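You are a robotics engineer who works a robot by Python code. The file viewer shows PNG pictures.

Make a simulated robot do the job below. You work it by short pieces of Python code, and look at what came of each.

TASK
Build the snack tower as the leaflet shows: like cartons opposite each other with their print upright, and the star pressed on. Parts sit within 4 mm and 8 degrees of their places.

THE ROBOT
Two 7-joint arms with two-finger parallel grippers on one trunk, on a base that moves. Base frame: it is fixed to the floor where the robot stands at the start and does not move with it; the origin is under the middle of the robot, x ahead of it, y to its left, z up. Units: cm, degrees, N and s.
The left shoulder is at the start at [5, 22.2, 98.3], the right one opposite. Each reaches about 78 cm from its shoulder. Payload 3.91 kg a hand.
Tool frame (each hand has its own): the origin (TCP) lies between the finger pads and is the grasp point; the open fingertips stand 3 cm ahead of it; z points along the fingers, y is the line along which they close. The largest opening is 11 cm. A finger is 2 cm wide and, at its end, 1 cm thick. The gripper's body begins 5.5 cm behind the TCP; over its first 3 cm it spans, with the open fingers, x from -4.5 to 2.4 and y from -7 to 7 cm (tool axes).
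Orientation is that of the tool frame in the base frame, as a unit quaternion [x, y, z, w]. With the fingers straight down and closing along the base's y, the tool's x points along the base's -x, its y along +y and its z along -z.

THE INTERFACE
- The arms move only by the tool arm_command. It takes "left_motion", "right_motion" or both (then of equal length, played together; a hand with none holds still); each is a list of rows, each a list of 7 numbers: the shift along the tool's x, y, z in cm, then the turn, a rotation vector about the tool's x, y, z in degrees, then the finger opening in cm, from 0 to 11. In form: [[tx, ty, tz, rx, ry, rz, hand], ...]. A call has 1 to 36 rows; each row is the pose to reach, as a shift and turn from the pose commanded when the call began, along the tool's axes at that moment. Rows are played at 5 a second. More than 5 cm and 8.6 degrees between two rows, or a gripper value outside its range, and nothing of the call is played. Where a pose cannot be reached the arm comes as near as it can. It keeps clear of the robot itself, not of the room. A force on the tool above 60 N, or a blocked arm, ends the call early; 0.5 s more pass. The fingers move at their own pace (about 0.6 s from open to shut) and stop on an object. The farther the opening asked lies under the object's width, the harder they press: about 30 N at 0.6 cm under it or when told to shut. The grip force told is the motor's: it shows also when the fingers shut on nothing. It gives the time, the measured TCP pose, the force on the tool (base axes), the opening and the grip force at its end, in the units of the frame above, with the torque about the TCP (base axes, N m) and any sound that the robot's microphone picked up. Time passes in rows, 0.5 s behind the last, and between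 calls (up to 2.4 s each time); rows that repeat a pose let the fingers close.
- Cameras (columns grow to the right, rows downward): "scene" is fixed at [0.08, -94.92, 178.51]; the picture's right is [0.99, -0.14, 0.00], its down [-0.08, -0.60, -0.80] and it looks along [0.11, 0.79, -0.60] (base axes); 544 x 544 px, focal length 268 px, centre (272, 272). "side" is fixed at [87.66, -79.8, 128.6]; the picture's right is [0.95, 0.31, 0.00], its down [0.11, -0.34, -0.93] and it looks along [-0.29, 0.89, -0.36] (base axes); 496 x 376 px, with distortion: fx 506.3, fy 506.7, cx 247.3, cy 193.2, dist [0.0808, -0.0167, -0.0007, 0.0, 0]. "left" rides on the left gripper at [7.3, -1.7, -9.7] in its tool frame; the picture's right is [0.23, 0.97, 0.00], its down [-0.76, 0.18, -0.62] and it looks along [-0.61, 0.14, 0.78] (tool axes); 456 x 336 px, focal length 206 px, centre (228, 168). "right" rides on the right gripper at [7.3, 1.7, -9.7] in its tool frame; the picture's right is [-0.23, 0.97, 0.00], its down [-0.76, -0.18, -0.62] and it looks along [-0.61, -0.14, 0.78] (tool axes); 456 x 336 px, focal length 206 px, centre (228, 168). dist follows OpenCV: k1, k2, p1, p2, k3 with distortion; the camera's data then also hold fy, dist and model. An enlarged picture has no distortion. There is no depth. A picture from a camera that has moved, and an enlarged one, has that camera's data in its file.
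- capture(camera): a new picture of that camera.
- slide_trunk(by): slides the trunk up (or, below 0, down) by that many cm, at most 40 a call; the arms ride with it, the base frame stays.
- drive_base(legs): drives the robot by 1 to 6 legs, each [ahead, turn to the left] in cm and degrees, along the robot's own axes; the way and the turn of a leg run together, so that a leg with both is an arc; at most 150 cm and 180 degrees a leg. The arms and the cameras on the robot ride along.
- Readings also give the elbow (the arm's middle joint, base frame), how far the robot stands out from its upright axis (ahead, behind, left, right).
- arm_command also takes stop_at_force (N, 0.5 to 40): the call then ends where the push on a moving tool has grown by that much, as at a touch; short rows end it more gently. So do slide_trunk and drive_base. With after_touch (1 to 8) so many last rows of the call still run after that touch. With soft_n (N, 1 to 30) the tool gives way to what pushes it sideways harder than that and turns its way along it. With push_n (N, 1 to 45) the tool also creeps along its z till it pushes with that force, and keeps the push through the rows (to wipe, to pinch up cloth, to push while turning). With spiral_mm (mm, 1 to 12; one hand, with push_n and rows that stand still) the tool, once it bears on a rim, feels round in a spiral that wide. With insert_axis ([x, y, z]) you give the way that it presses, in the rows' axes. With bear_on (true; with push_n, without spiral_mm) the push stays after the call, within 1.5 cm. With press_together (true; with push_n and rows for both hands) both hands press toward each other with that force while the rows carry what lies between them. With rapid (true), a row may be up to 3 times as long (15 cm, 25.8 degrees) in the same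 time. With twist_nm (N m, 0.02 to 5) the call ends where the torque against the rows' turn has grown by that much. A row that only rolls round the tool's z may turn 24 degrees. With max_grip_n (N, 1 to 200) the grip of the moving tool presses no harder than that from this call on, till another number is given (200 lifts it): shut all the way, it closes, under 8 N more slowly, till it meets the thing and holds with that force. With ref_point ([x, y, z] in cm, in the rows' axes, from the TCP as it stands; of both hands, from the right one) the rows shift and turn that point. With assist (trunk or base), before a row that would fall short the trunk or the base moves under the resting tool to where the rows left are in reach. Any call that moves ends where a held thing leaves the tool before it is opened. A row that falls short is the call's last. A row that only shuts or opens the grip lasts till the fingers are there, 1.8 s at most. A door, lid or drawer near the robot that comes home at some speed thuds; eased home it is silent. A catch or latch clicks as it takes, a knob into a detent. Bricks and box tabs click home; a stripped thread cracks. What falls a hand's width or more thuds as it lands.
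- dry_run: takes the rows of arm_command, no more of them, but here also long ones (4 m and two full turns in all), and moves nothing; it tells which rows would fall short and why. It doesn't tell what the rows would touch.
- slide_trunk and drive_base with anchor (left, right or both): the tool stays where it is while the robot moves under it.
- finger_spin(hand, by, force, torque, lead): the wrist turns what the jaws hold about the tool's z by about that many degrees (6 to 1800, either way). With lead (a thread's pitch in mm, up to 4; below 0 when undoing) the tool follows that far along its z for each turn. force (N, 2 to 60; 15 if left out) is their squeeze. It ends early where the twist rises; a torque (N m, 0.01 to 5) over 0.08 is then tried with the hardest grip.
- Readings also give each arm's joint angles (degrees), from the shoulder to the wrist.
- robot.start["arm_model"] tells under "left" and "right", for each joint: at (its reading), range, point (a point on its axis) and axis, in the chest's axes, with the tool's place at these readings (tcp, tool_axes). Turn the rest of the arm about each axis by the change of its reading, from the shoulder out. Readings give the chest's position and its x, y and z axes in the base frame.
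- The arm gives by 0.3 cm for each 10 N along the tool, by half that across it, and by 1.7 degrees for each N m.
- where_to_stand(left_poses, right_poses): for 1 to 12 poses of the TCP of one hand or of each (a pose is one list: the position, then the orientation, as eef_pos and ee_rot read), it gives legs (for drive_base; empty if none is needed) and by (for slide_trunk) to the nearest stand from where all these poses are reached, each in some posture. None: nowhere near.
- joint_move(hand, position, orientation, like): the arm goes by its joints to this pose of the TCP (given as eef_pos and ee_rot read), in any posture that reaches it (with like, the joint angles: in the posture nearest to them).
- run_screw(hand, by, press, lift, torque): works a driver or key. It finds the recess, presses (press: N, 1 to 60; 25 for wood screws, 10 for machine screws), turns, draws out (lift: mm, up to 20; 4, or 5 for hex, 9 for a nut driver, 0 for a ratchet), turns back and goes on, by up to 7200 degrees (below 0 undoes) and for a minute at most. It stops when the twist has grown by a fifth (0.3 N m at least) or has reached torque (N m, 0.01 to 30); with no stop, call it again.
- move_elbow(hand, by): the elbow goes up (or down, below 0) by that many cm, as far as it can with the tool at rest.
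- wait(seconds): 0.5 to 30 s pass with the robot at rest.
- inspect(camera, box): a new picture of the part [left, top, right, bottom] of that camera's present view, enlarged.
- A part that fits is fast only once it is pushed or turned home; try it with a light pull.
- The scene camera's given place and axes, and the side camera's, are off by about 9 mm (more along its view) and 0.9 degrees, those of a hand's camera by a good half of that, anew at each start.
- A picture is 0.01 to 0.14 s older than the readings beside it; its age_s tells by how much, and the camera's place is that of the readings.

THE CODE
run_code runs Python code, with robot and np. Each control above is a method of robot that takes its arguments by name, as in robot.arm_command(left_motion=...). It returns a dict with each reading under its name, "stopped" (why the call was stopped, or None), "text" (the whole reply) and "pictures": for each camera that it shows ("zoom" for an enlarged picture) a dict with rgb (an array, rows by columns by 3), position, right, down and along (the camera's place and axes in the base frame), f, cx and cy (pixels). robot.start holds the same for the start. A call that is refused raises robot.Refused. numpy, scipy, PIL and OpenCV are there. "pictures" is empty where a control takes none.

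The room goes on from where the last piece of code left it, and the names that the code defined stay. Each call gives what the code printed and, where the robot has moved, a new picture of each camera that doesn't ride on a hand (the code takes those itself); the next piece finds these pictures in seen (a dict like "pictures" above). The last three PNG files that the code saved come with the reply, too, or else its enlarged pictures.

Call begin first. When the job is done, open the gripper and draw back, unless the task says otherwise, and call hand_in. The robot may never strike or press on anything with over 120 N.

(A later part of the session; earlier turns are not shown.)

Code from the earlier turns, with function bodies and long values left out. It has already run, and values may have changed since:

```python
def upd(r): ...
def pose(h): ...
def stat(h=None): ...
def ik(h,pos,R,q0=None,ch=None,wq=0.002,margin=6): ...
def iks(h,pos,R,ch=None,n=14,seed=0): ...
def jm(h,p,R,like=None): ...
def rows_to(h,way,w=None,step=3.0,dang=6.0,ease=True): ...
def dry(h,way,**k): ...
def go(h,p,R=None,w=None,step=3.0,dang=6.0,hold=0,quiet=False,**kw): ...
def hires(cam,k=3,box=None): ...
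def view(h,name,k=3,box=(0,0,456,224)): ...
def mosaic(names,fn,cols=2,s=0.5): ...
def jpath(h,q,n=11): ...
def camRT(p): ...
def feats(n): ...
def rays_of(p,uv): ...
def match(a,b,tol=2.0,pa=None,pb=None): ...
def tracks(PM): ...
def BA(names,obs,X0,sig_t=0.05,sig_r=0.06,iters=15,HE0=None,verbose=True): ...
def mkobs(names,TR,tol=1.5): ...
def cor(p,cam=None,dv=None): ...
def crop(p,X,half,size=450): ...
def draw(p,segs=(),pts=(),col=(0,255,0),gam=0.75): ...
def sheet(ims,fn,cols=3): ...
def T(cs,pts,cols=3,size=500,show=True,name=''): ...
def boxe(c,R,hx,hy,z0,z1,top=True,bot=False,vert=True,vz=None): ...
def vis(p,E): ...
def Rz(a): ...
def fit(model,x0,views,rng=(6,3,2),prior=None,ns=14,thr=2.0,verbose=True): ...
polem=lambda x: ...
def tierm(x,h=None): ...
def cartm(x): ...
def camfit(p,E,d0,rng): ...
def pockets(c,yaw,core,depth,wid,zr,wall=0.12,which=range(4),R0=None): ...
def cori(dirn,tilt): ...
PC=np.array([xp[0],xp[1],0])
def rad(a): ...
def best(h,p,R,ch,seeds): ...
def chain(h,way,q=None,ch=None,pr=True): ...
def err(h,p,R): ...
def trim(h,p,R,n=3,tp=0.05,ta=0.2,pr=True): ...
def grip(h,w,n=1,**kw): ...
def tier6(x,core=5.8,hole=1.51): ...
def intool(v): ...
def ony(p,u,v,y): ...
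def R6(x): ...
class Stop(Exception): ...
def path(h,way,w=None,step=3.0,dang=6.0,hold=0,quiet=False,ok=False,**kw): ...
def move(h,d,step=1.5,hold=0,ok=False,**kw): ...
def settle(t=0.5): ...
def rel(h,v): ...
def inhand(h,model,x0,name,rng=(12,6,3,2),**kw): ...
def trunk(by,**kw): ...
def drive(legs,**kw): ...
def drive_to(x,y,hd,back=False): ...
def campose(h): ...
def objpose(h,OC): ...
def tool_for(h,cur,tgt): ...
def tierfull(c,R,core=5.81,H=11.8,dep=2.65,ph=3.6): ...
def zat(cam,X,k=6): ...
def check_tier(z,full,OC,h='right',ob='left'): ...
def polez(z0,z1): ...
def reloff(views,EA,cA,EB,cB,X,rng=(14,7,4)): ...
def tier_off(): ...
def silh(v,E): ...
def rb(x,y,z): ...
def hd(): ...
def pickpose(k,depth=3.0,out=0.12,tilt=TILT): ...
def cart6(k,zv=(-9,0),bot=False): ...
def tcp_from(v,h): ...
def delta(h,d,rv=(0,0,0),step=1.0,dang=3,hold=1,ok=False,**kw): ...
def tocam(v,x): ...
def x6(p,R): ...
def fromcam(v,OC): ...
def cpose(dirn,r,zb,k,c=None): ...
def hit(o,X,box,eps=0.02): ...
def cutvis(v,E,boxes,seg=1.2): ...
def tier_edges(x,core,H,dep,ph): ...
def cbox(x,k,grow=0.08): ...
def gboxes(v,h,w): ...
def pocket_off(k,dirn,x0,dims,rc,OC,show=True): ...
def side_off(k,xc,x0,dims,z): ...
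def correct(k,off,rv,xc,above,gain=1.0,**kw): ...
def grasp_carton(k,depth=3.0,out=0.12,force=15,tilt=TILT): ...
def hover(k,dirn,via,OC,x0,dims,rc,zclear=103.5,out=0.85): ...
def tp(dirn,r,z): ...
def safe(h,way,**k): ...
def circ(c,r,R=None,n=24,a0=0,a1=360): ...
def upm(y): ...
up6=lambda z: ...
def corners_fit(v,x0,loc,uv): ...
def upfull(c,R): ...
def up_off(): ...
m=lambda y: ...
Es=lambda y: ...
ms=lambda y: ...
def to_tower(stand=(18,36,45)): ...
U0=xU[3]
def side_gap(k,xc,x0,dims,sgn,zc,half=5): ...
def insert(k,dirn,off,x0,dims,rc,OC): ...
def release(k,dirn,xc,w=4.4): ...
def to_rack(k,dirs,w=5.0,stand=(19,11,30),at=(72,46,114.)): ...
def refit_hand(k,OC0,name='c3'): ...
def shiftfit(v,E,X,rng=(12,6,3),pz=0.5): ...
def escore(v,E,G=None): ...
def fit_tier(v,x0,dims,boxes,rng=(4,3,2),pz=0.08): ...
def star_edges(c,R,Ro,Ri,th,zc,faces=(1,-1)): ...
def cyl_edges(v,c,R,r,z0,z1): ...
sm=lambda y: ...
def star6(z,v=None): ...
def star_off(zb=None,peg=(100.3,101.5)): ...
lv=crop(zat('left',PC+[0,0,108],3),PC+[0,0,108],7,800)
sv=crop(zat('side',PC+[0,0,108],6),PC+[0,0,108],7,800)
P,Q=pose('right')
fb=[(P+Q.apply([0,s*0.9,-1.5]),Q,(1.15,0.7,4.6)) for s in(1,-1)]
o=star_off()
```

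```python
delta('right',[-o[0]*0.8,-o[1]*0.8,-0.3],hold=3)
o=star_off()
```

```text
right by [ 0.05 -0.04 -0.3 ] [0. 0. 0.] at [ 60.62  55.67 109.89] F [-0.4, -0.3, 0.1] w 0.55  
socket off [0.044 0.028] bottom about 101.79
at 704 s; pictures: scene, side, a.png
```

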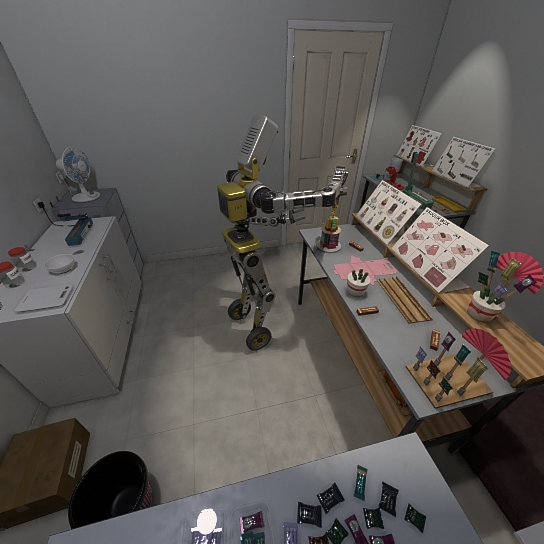

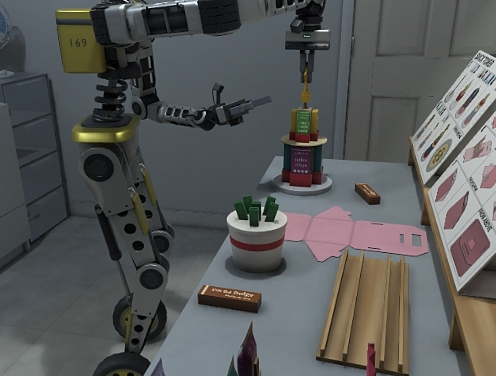

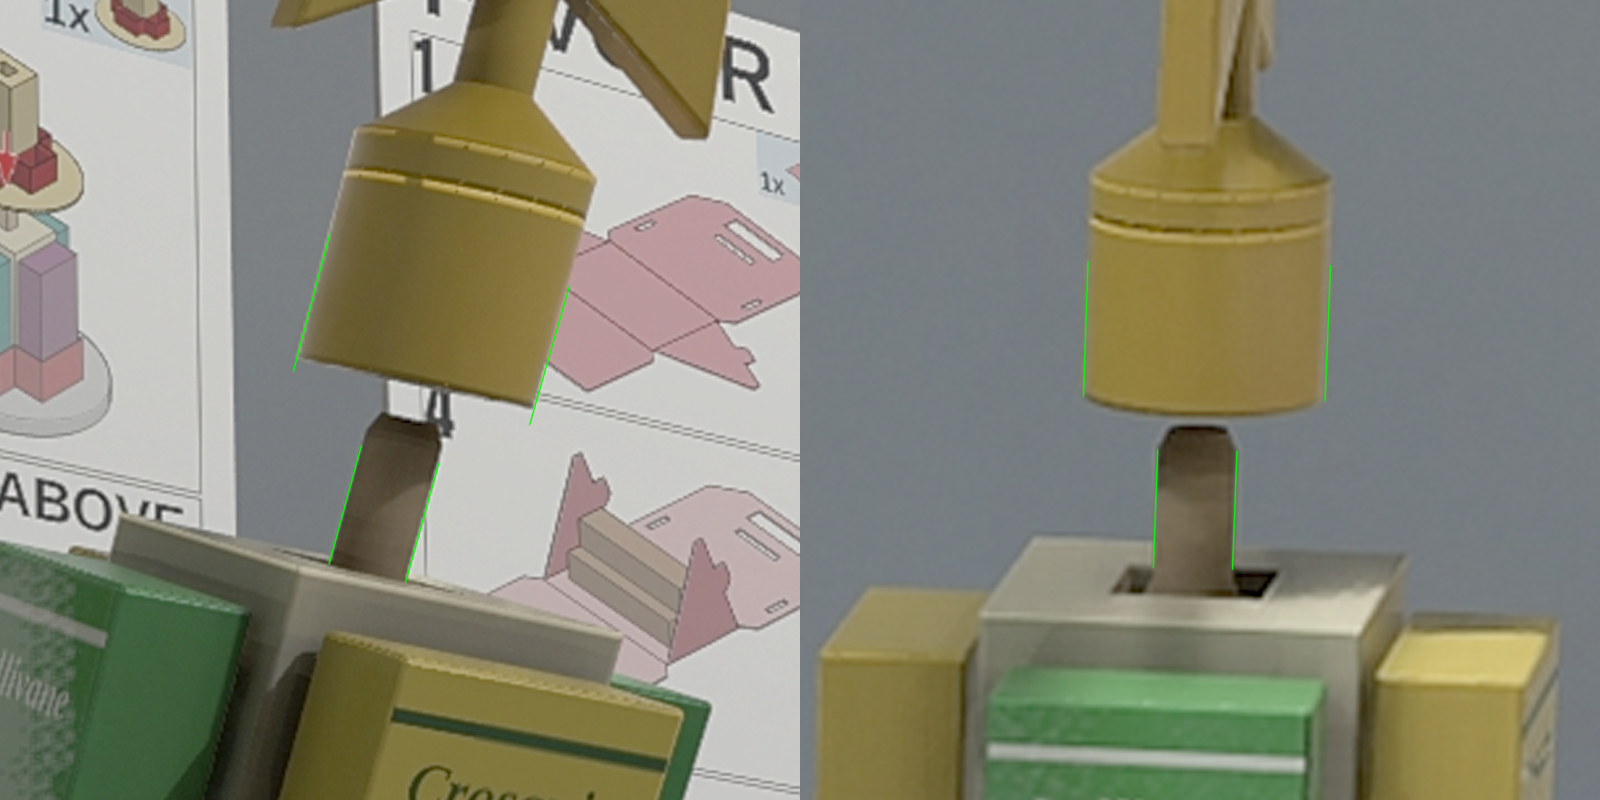

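```python
delta('right',[-0.025,-0.025,0],hold=2)
r=delta('right',[0,0,-0.8],step=0.1,hold=2,ok=True,stop_at_force=4)
print(r['text'])
def look(fn='a.png'):
    X=PC+[0,0,102]
    vs=[crop(zat('left',X,6),X,4,800),crop(zat('side',X,6),X,4,800)]
    sheet([draw(v,[],gam=0.6) for v in vs],fn,2); return vs
vs=look()
```

```text
right by [-0.02 -0.02  0.  ] [0. 0. 0.] at [ 60.66  55.53 110.03] F [-0.1, -0.5, 0.6] w 0.55  
right by [ 0.   0.  -0.8] [0. 0. 0.] at [ 60.45  55.65 109.1 ] F [0.3, 0.0, 0.3] w 0.55  
time: 706.7
left_eef_pos: [42.07, 67.88, 98.06]
left_ee_rot: [0.571, -0.051, 0.816, 0.071]
left_ft_force: [0.0, -0.3, 0.0]
left_mean force: [0.02, 0.04, 0.04]
left_wrist_torque: [0.0, 0.0, 0.0]
left_width: 11.01
left_gripper_force: 0.1
left_joint angles: [-3.4, 13.6, -42.3, 103.9, -139.4, -21.4, -35.4]
left_elbow: [-2.21, 81.88, 92.31]
right_eef_pos: [60.45, 55.65, 109.1]
right_ee_rot: [0.735, -0.678, 0.001, 0.001]
right_ft_force: [0.3, 0.0, 0.3]
right_mean force: [0.1, -0.28, -0.02]
right_wrist_torque: [0.0, -0.01, -0.03]
right_width: 0.55
right_gripper_force: 29.9
right_joint angles: [95.6, 33.3, -86.5, 74.3, 92.7, -97.7, -31.8]
right_elbow: [45.76, 31.13, 124.45]
right joints allow a turn about the tool's z of: [200.0, -140.0]
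trunk travel left (down, up): [-46.1, 2.2]
robot x, y, heading: [3.77, 54.22, 21.6]
stands out: [59.6, 29.3, 34.4, 43.3]
chest position: [3.6, 54.03, 121.77]
chest axes: [[0.9297, 0.3684, 0.0], [-0.3684, 0.9297, 0.0], [0.0, 0.0, 1.0]]
at 707 s; pictures: scene, side, a.png
```

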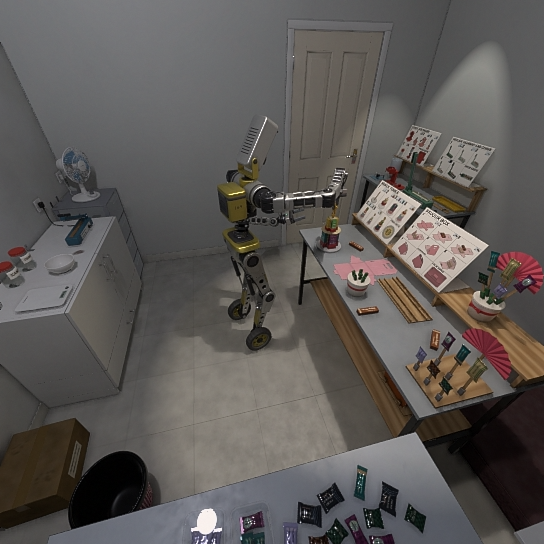

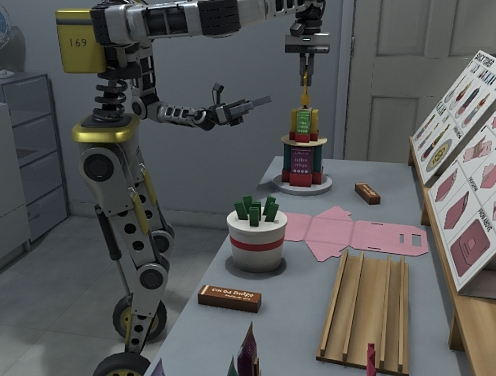

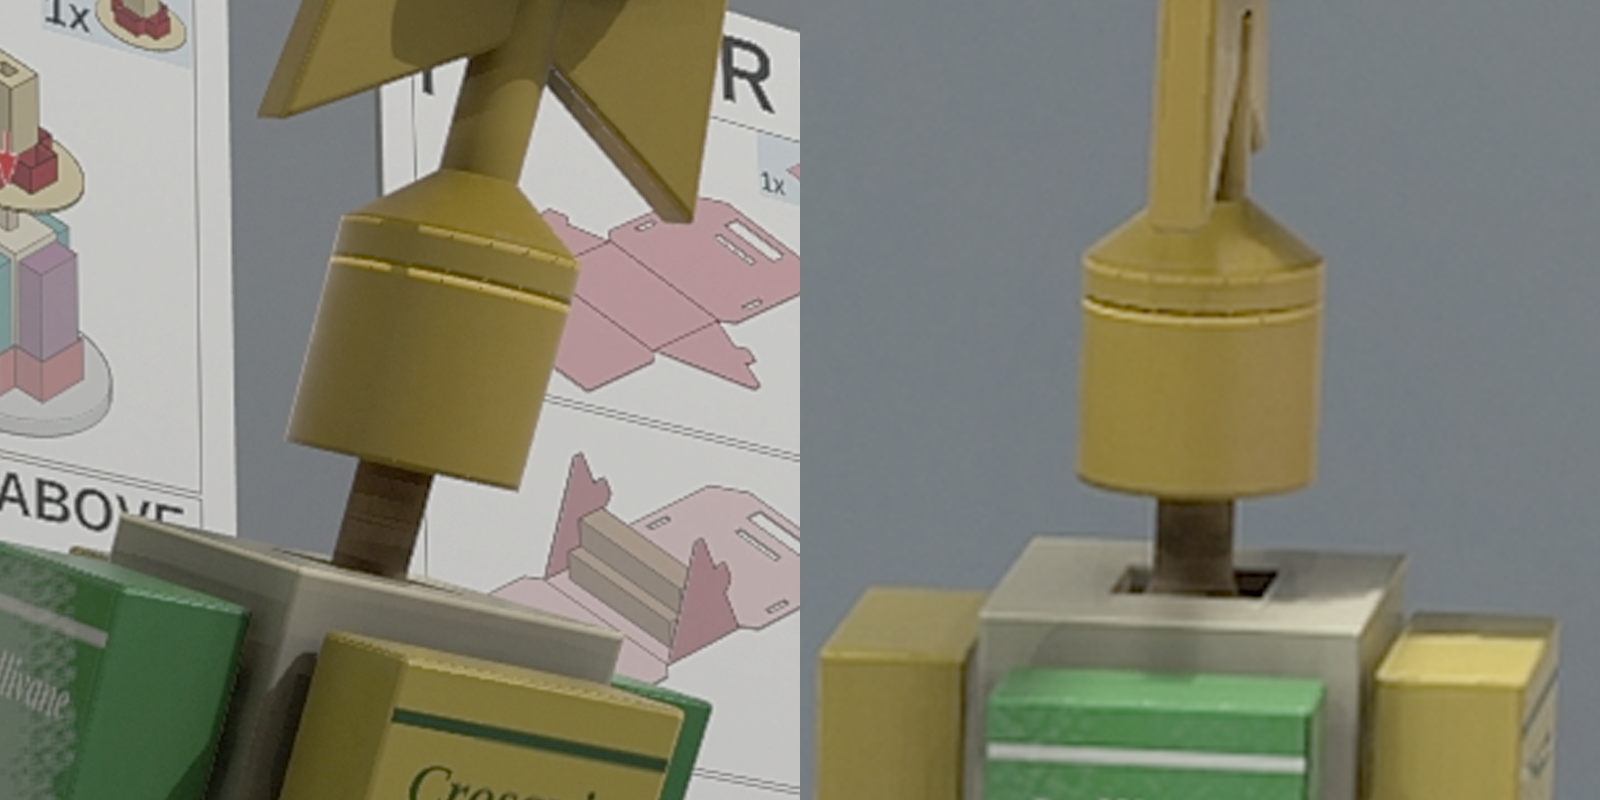

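```python
r=delta('right',[0,0,-1.3],step=0.08,hold=2,ok=True,stop_at_force=6)
print([l for l in r['text'].split('\n') if l.startswith('right') or 'sound' in l or 'stop' in l])
vs=look()
```

```text
right by [ 0.   0.  -1.3] [0. 0. 0.] at [ 60.58  55.47 108.3 ] F [1.1, 1.0, -0.1] w 0.55 stopped in row 19 (right hand): the force on the tool changed by as much as was asked; the commanded pose now lies on the row's line, as far along as the tool got ['heard: snap']
['right_eef_pos: [60.58, 55.47, 108.3]', 'right_ee_rot: [0.736, -0.677, -0.001, -0.001]', 'right_ft_force: [1.1, 1.0, -0.1]', 'right_mean force: [1.29, -1.3, 6.68]', 'right_wrist_torque: [0.0, 0.01, -0.02]', 'right_width: 0.55', 'right_gripper_force: 29.6', 'right_joint angles: [94.4, 33.9, -86.4, 75.1, 92.1, -96.5, -31.6]', 'right_elbow: [45.94, 30.93, 123.99]', "right joints allow a turn about the tool's z of: [200.0, -140.0]", "stopped in row 19 (right hand): the force on the tool changed by as much as was asked; the commanded pose now lies on the row's line, as far along as the tool got"]
at 711 s; pictures: scene, side, a.png
```

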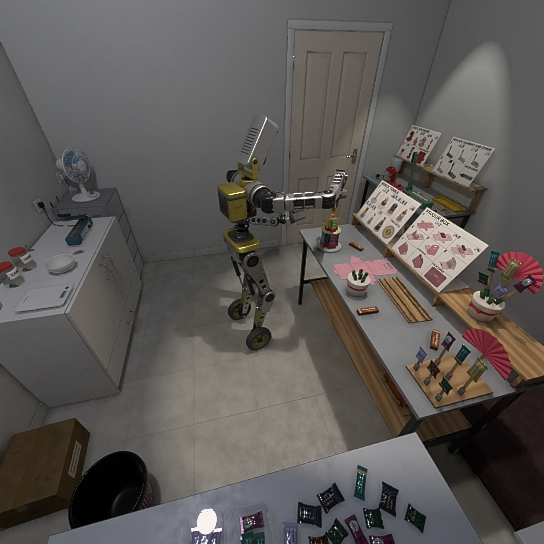

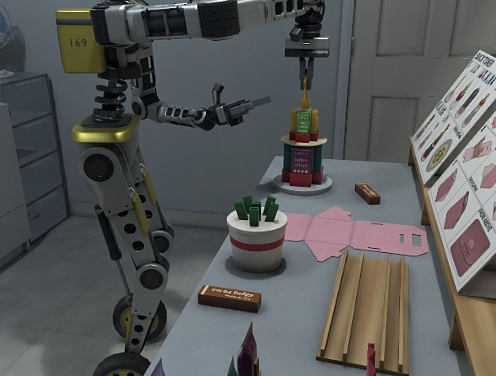

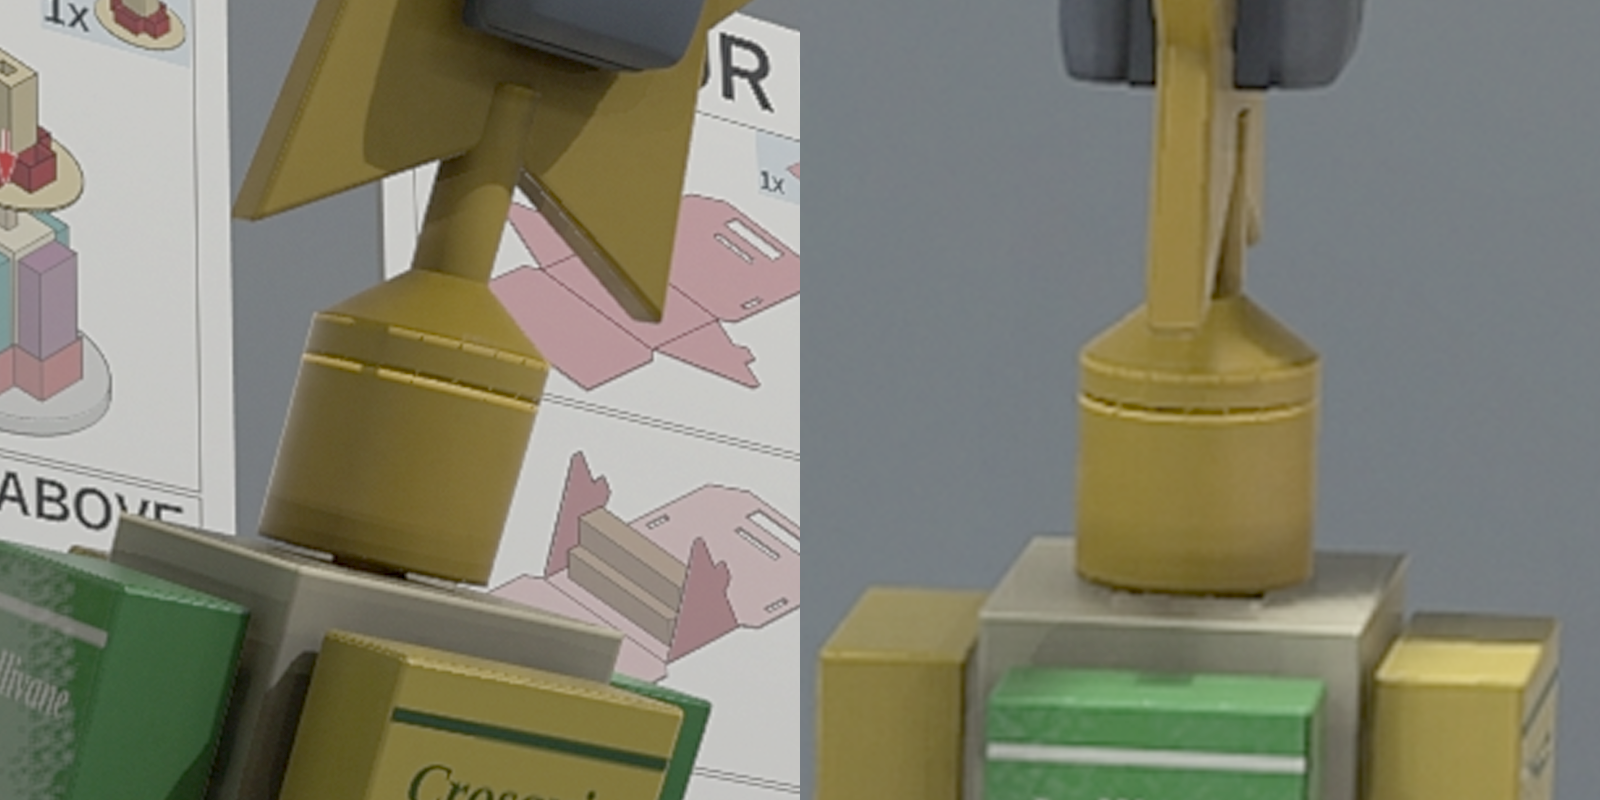

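```python
r=upd(robot.wait(seconds=1)); print([l for l in r['text'].split('\n') if l.startswith('right_') or 'heard' in l or 'stop' in l])
r=delta('right',[0,0,-0.6],step=0.05,hold=3,ok=True,stop_at_force=11)
print([l for l in r['text'].split('\n') if l.startswith('right_') or 'heard' in l or 'stop' in l])
vs2=look()
```

```text
['right_eef_pos: [60.58, 55.47, 108.3]', 'right_ee_rot: [0.736, -0.677, -0.001, -0.001]', 'right_ft_force: [0.6, 0.3, 0.4]', 'right_mean force: [0.53, -0.17, 0.24]', 'right_wrist_torque: [-0.01, -0.02, 0.0]', 'right_width: 0.55', 'right_gripper_force: 30.2', 'right_joint angles: [94.4, 33.9, -86.4, 75.1, 92.1, -96.5, -31.6]', 'right_elbow: [45.94, 30.93, 123.99]']
right by [ 0.   0.  -0.6] [0. 0. 0.] at [ 60.6   55.47 108.3 ] F [-2.4, 0.3, 0.4] w 0.55 stopped in row 13 (right hand): the force on the tool changed by as much as was asked; the commanded pose now lies on the row's line, as far along as the tool got 
['right_eef_pos: [60.6, 55.47, 108.3]', 'right_ee_rot: [0.736, -0.677, -0.001, -0.001]', 'right_ft_force: [-2.4, 0.3, 0.4]', 'right_wrist_torque: [0.06, 0.06, -0.01]', 'right_width: 0.55', 'right_gripper_force: 30.2', 'right_joint angles: [94.2, 33.8, -86.2, 74.9, 92.0, -96.7, -31.8]', 'right_elbow: [45.94, 30.93, 123.99]', "stopped in row 13 (right hand): the force on the tool changed by as much as was asked; the commanded pose now lies on the row's line, as far along as the tool got"]
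at 715 s; pictures: scene, side, a.png
```

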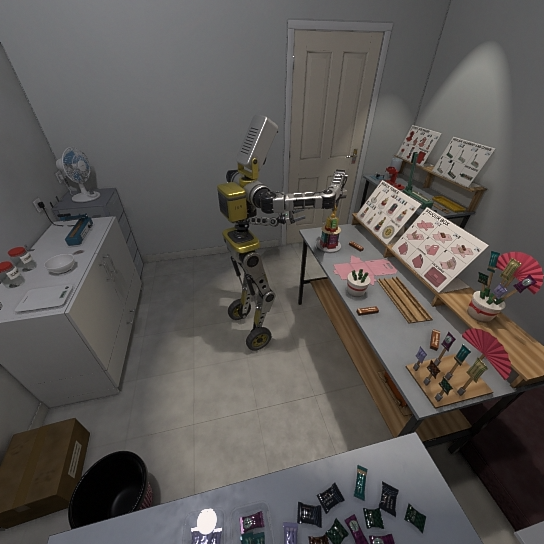

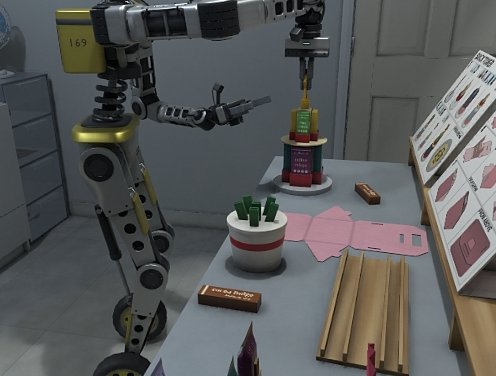

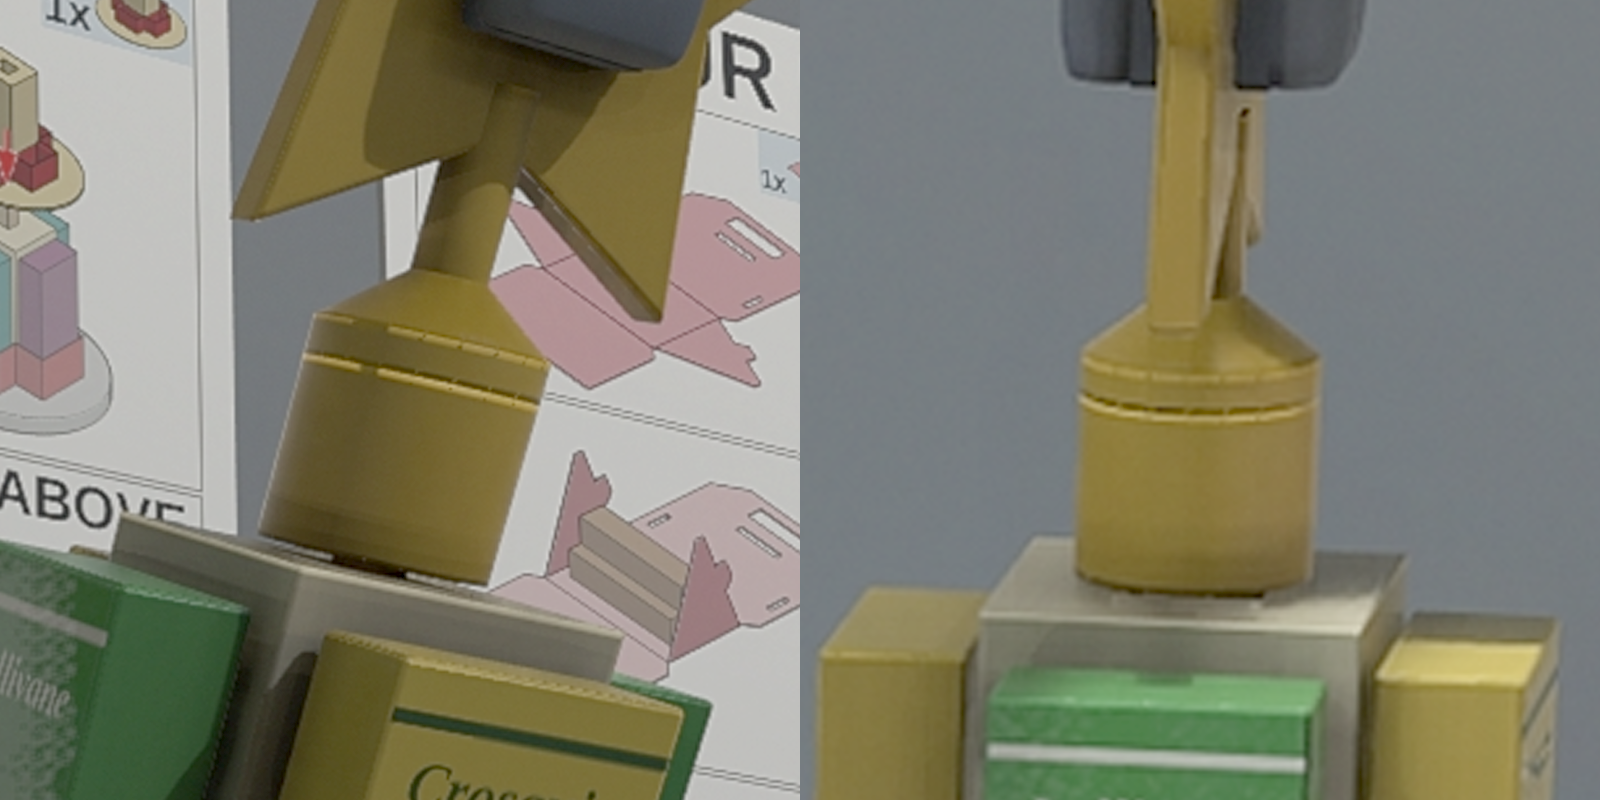

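```python
def mf(s=1):
    r=upd(robot.wait(seconds=s)); f=np.array(r['right_mean force']) if 'right_mean force' in r else [l for l in r['text'].split('\n') if 'right_mean' in l]
    print('mean',f,[l for l in r['text'].split('\n') if 'heard' in l]); return f
f=mf()
delta('right',[f[0]*0.015,f[1]*0.015,0],hold=2); f=mf()
for i in range(4):
    if f[2]<-1.6: break
    delta('right',[0,0,0.03],hold=2); f=mf()
vs3=look()
```

```text
mean [-2.37  0.01 -0.37] []
right by [-0.04  0.    0.  ] [0. 0. 0.] at [ 60.59  55.47 108.3 ] F [-1.2, 0.7, 0.0] w 0.55  
mean [-0.57 -0.26 -0.39] []
right by [0.   0.   0.03] [0. 0. 0.] at [ 60.59  55.47 108.3 ] F [0.6, -0.1, -0.4] w 0.55  
mean [-0.15 -0.07 -0.09] []
right by [0.   0.   0.03] [0. 0. 0.] at [ 60.59  55.47 108.3 ] F [-1.2, 0.1, -0.1] w 0.55  
mean [-0.33  0.2   0.04] []
right by [0.   0.   0.03] [0. 0. 0.] at [ 60.59  55.47 108.3 ] F [0.1, -0.3, 0.3] w 0.55  
mean [-0.4  -0.13 -0.16] []
right by [0.   0.   0.03] [0. 0. 0.] at [ 60.59  55.47 108.3 ] F [-0.2, -0.8, -0.3] w 0.55  
mean [-0.21  0.12 -0.18] []
at 725 s; pictures: scene, side, a.png
```

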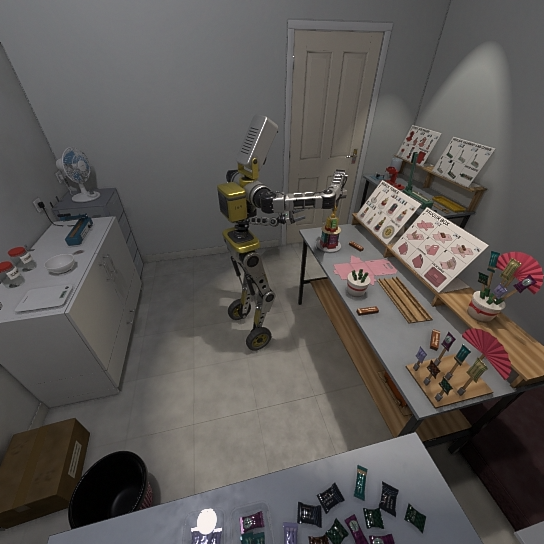

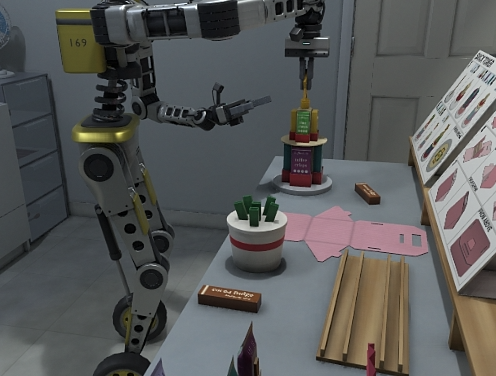

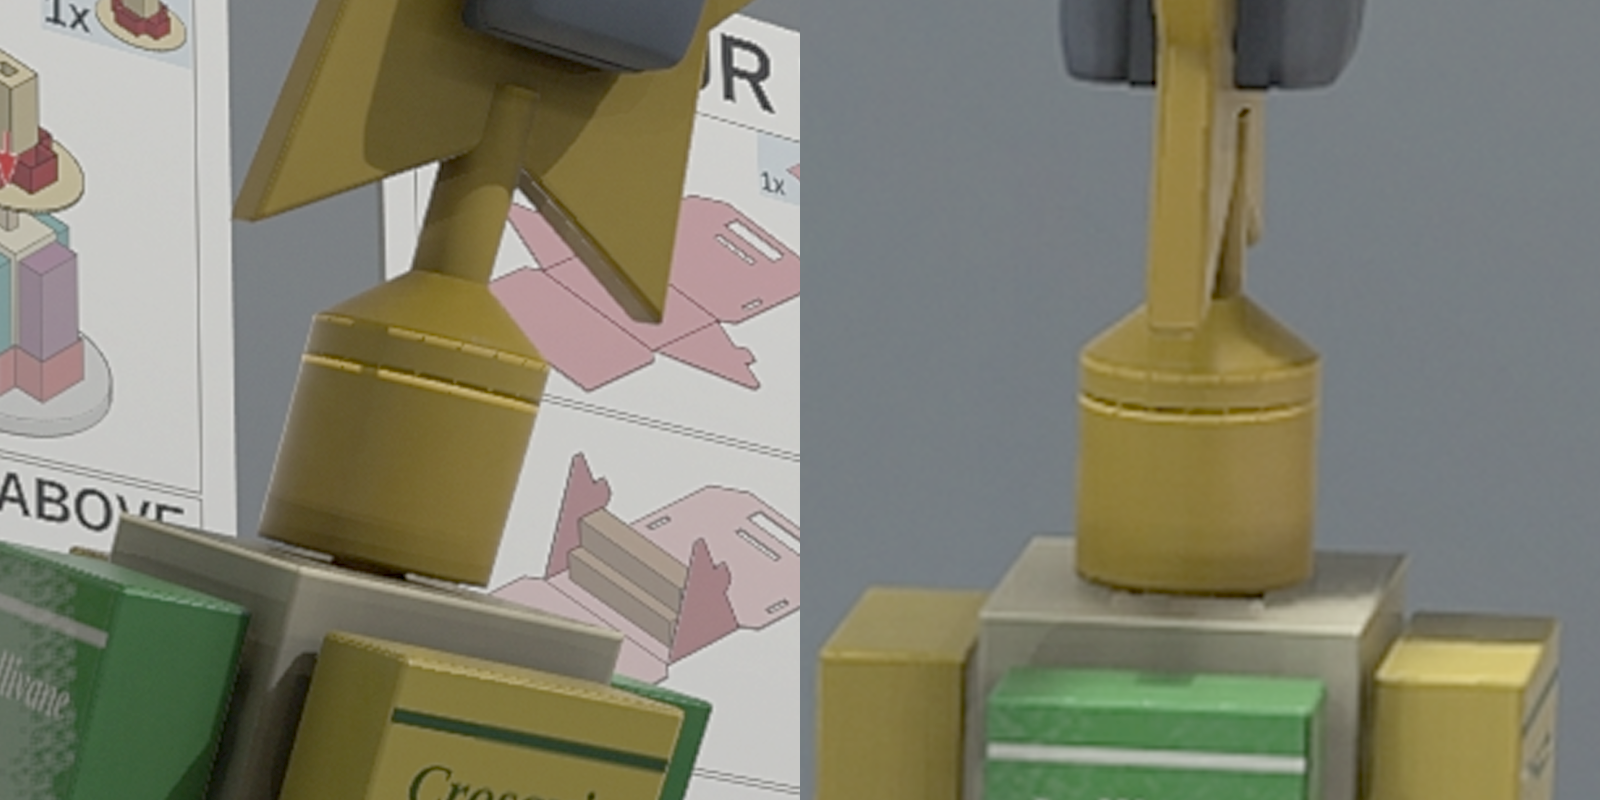

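```python
r=delta('right',[0,0,0.2],step=0.02,hold=4,ok=True,stop_at_force=2)
print([l for l in r['text'].split('\n') if l.startswith('right_') or 'heard' in l or 'stop' in l])
f=mf()
vs3=look()
```

```text
right by [0.  0.  0.2] [0. 0. 0.] at [ 60.59  55.47 108.3 ] F [-0.2, 0.5, -0.5] w 0.55 stopped in row 3 (right hand): the force on the tool changed by as much as was asked; the commanded pose now lies on the row's line, as far along as the tool got 
['right_eef_pos: [60.59, 55.47, 108.3]', 'right_ee_rot: [0.736, -0.677, -0.001, -0.001]', 'right_ft_force: [-0.2, 0.5, -0.5]', 'right_wrist_torque: [0.02, 0.07, -0.02]', 'right_width: 0.55', 'right_gripper_force: 30.7', 'right_joint angles: [94.2, 33.8, -86.2, 75.1, 91.9, -96.6, -31.6]', 'right_elbow: [45.94, 30.93, 123.99]', "stopped in row 3 (right hand): the force on the tool changed by as much as was asked; the commanded pose now lies on the row's line, as far along as the tool got"]
mean [ 0.16 -0.08 -0.13] []
at 727 s; pictures: scene, side, a.png
```

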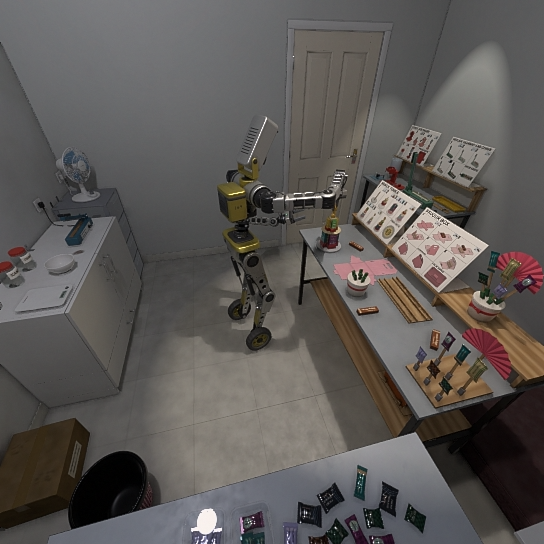

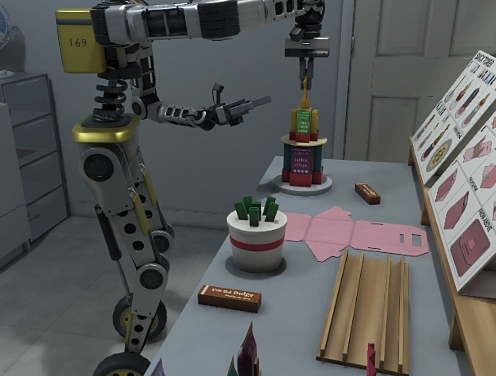

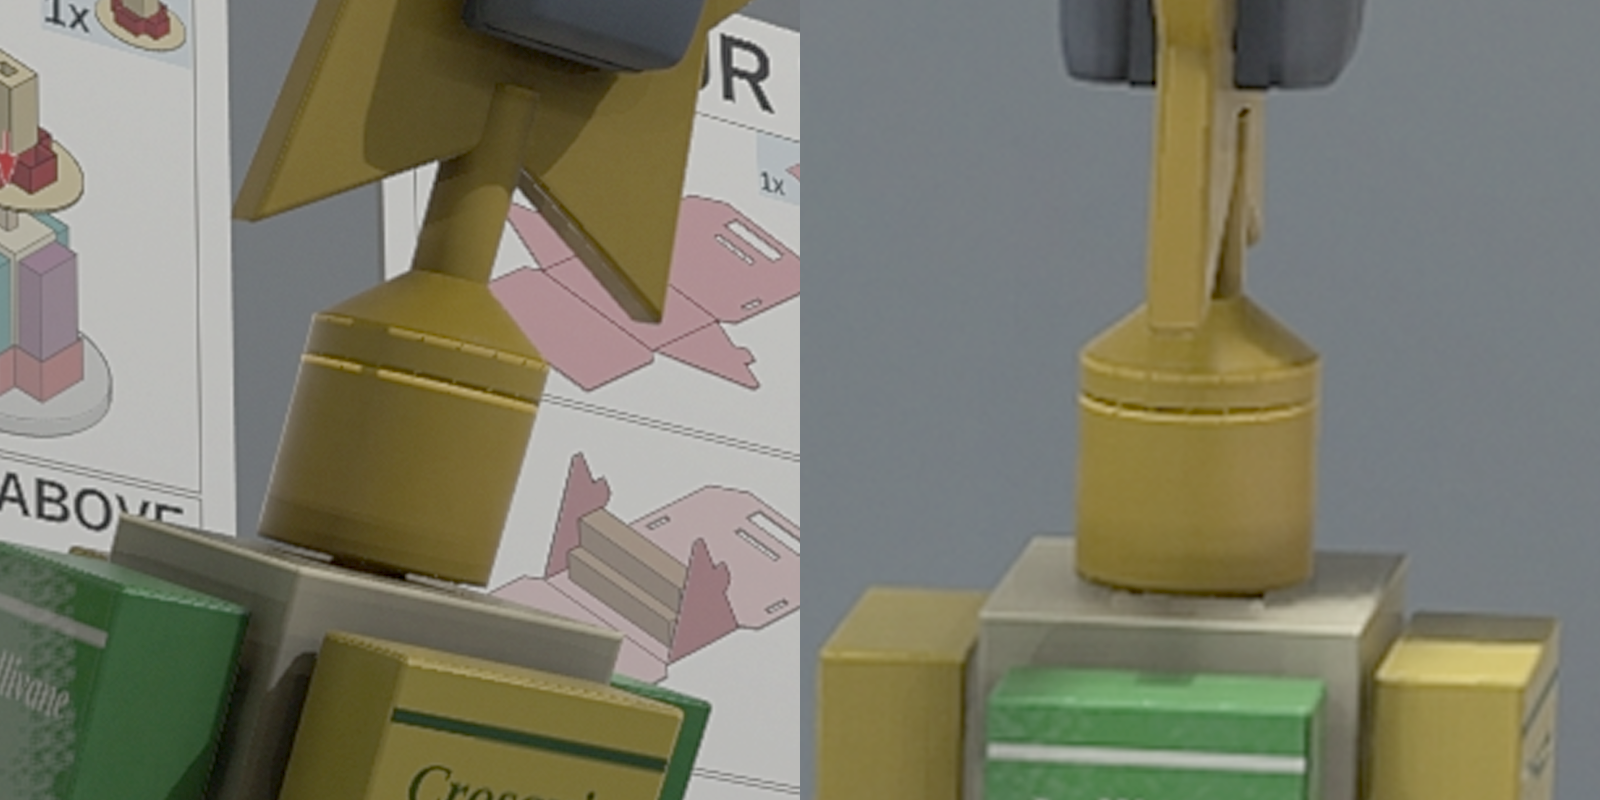

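```python
r=delta('right',[0,0,0.1],step=0.05,hold=5,ok=True)
print([l for l in r['text'].split('\n') if l.startswith('right_') or 'heard' in l or 'stop' in l])
vs4=look()
f=mf()
```

```text
right by [0.  0.  0.1] [0. 0. 0.] at [ 60.59  55.47 108.3 ] F [-0.3, 0.0, -3.5] w 0.55  
['right_eef_pos: [60.59, 55.47, 108.3]', 'right_ee_rot: [0.736, -0.677, -0.001, -0.001]', 'right_ft_force: [-0.3, 0.0, -3.5]', 'right_mean force: [-0.13, 0.08, -2.47]', 'right_wrist_torque: [0.02, 0.02, -0.02]', 'right_width: 0.55', 'right_gripper_force: 29.8', 'right_joint angles: [94.2, 33.8, -86.1, 75.1, 91.9, -96.7, -31.6]', 'right_elbow: [45.94, 30.93, 123.99]']
mean [-0.53 -0.2  -2.65] []
at 729 s; pictures: scene, side, a.png
```

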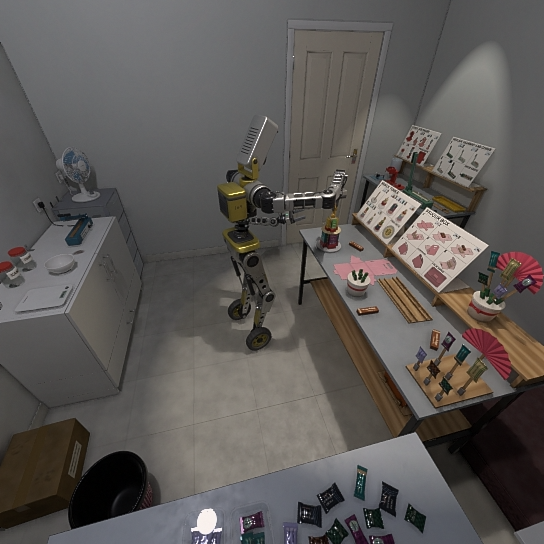

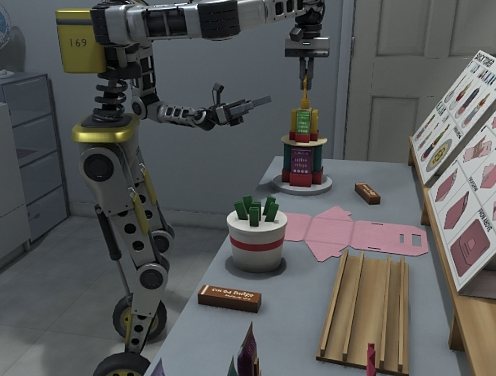

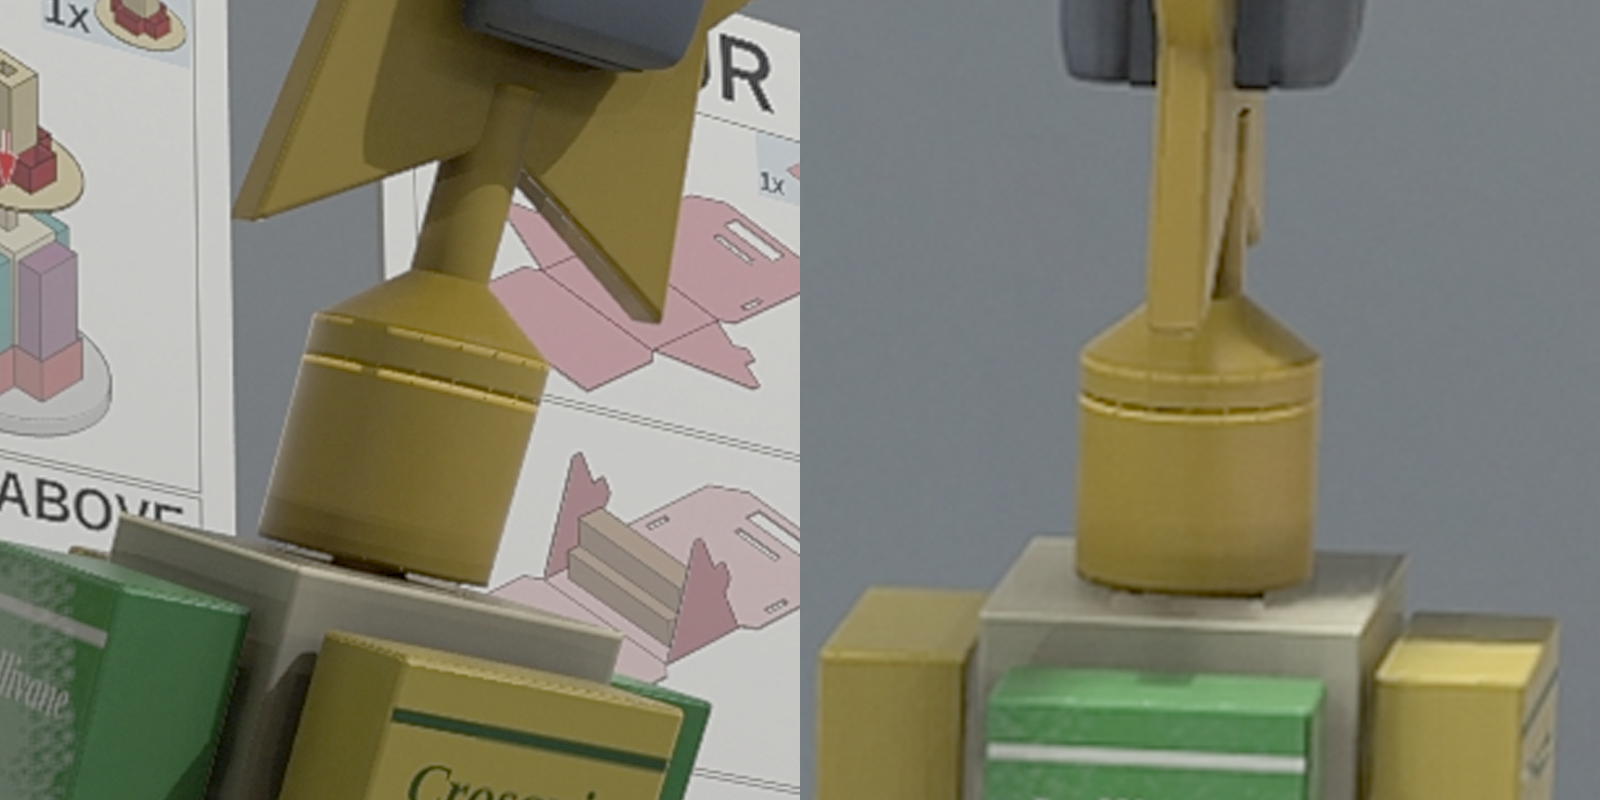

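```python
r=delta('right',[0,0,-0.15],step=0.05,hold=3,ok=True); f=mf()
grip('right',4.0,4)
P,Q=pose('right')
rows=[[*map(float,Q.inv().apply([0,0,z])),0,0,0,4.0] for z in (2,4,6,8,10)]
print(robot.dry_run(right_motion=rows)['text'])
stat()
vs5=look()
```

```text
right by [ 0.    0.   -0.15] [0. 0. 0.] at [ 60.59  55.47 108.3 ] F [0.5, -0.1, 0.3] w 0.55  
mean [-0.3  -0.14 -0.02] []
right grip w 4.02 g 0.1 F [-0.5, -0.2, 0.0] p [60.59, 55.47, 108.3] None
every row is in reach
left p [42.07 67.88 98.06] q [ 0.572 -0.05   0.816  0.071] F [0.1, 0.0, -0.7] w 11.01 g 0.1 J [-3.4, 13.6, -42.3, 103.8, -139.4, -21.4, -35.4] elb [-2.26, 81.65, 92.55]
right p [ 60.59  55.47 108.3 ] q [ 0.736 -0.677 -0.001 -0.001] F [-0.5, -0.2, 0.0] w 4.02 g 0.1 J [94.2, 33.8, -86.1, 75.1, 91.9, -96.7, -31.6] elb [45.94, 30.93, 123.99]
base [3.77, 54.22, 21.6] chest [3.6, 54.03, 121.77] out [59.6, 29.3, 34.4, 43.6] stopped None t 732.5
at 733 s; pictures: scene, side, a.png
```

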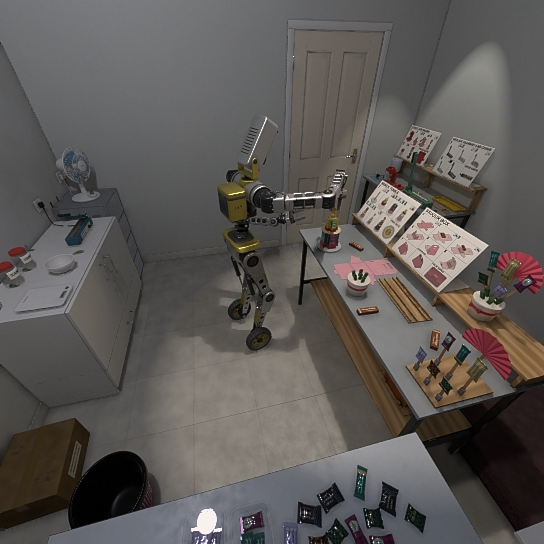

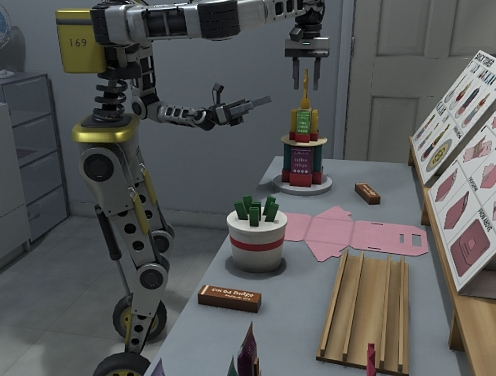

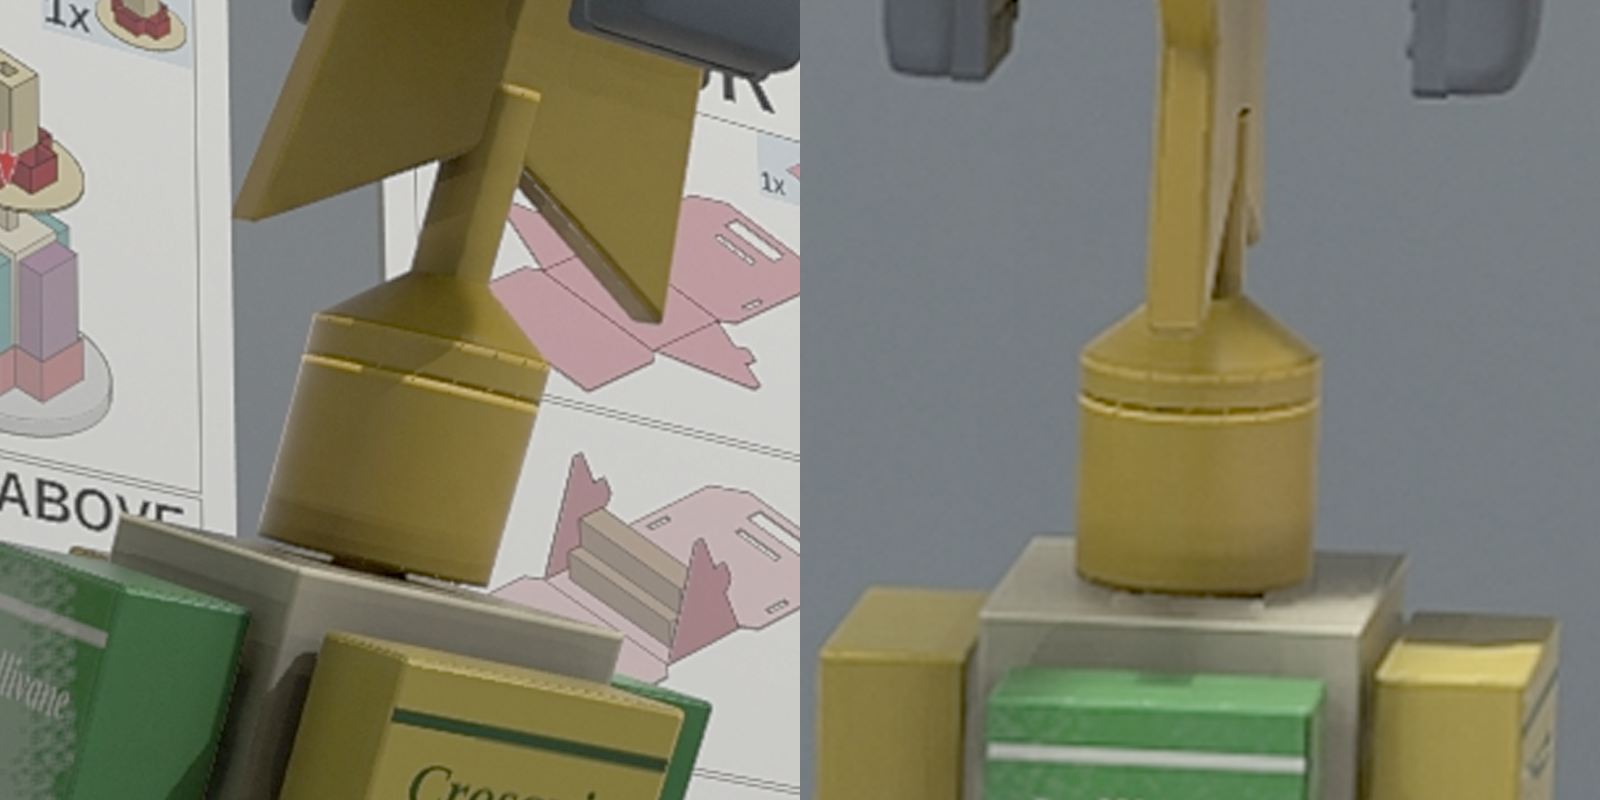

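```python
r=delta('right',[0,0,10],step=1.0,hold=2,stop_at_force=5)
stat()
X=PC+[0,0,96]
v1=view('right','b.png')
v2=view('left','c.png')
```

```text
right by [ 0.  0. 10.] [0. 0. 0.] at [ 60.64  55.44 118.31] F [-0.5, -0.2, 0.2] w 4.02  
left p [42.07 67.88 98.06] q [ 0.572 -0.05   0.816  0.071] F [-0.4, -0.2, 0.4] w 11.01 g 0.0 J [-3.4, 13.6, -42.3, 103.9, -139.4, -21.4, -35.4] elb [-2.26, 81.65, 92.55]
right p [ 60.64  55.44 118.31] q [ 0.736 -0.677 -0.001 -0.001] F [-0.5, -0.2, 0.2] w 4.02 g 0.2 J [103.1, 30.0, -81.4, 67.4, 95.0, -108.0, -34.0] elb [45.22, 32.53, 127.89]
base [3.77, 54.23, 21.6] chest [3.6, 54.04, 121.77] out [59.5, 29.3, 34.4, 42.1] stopped None t 737.1
at 737 s; pictures: scene, side, 1319_zoom.png, 1320_zoom.png, 1321_zoom.png
```

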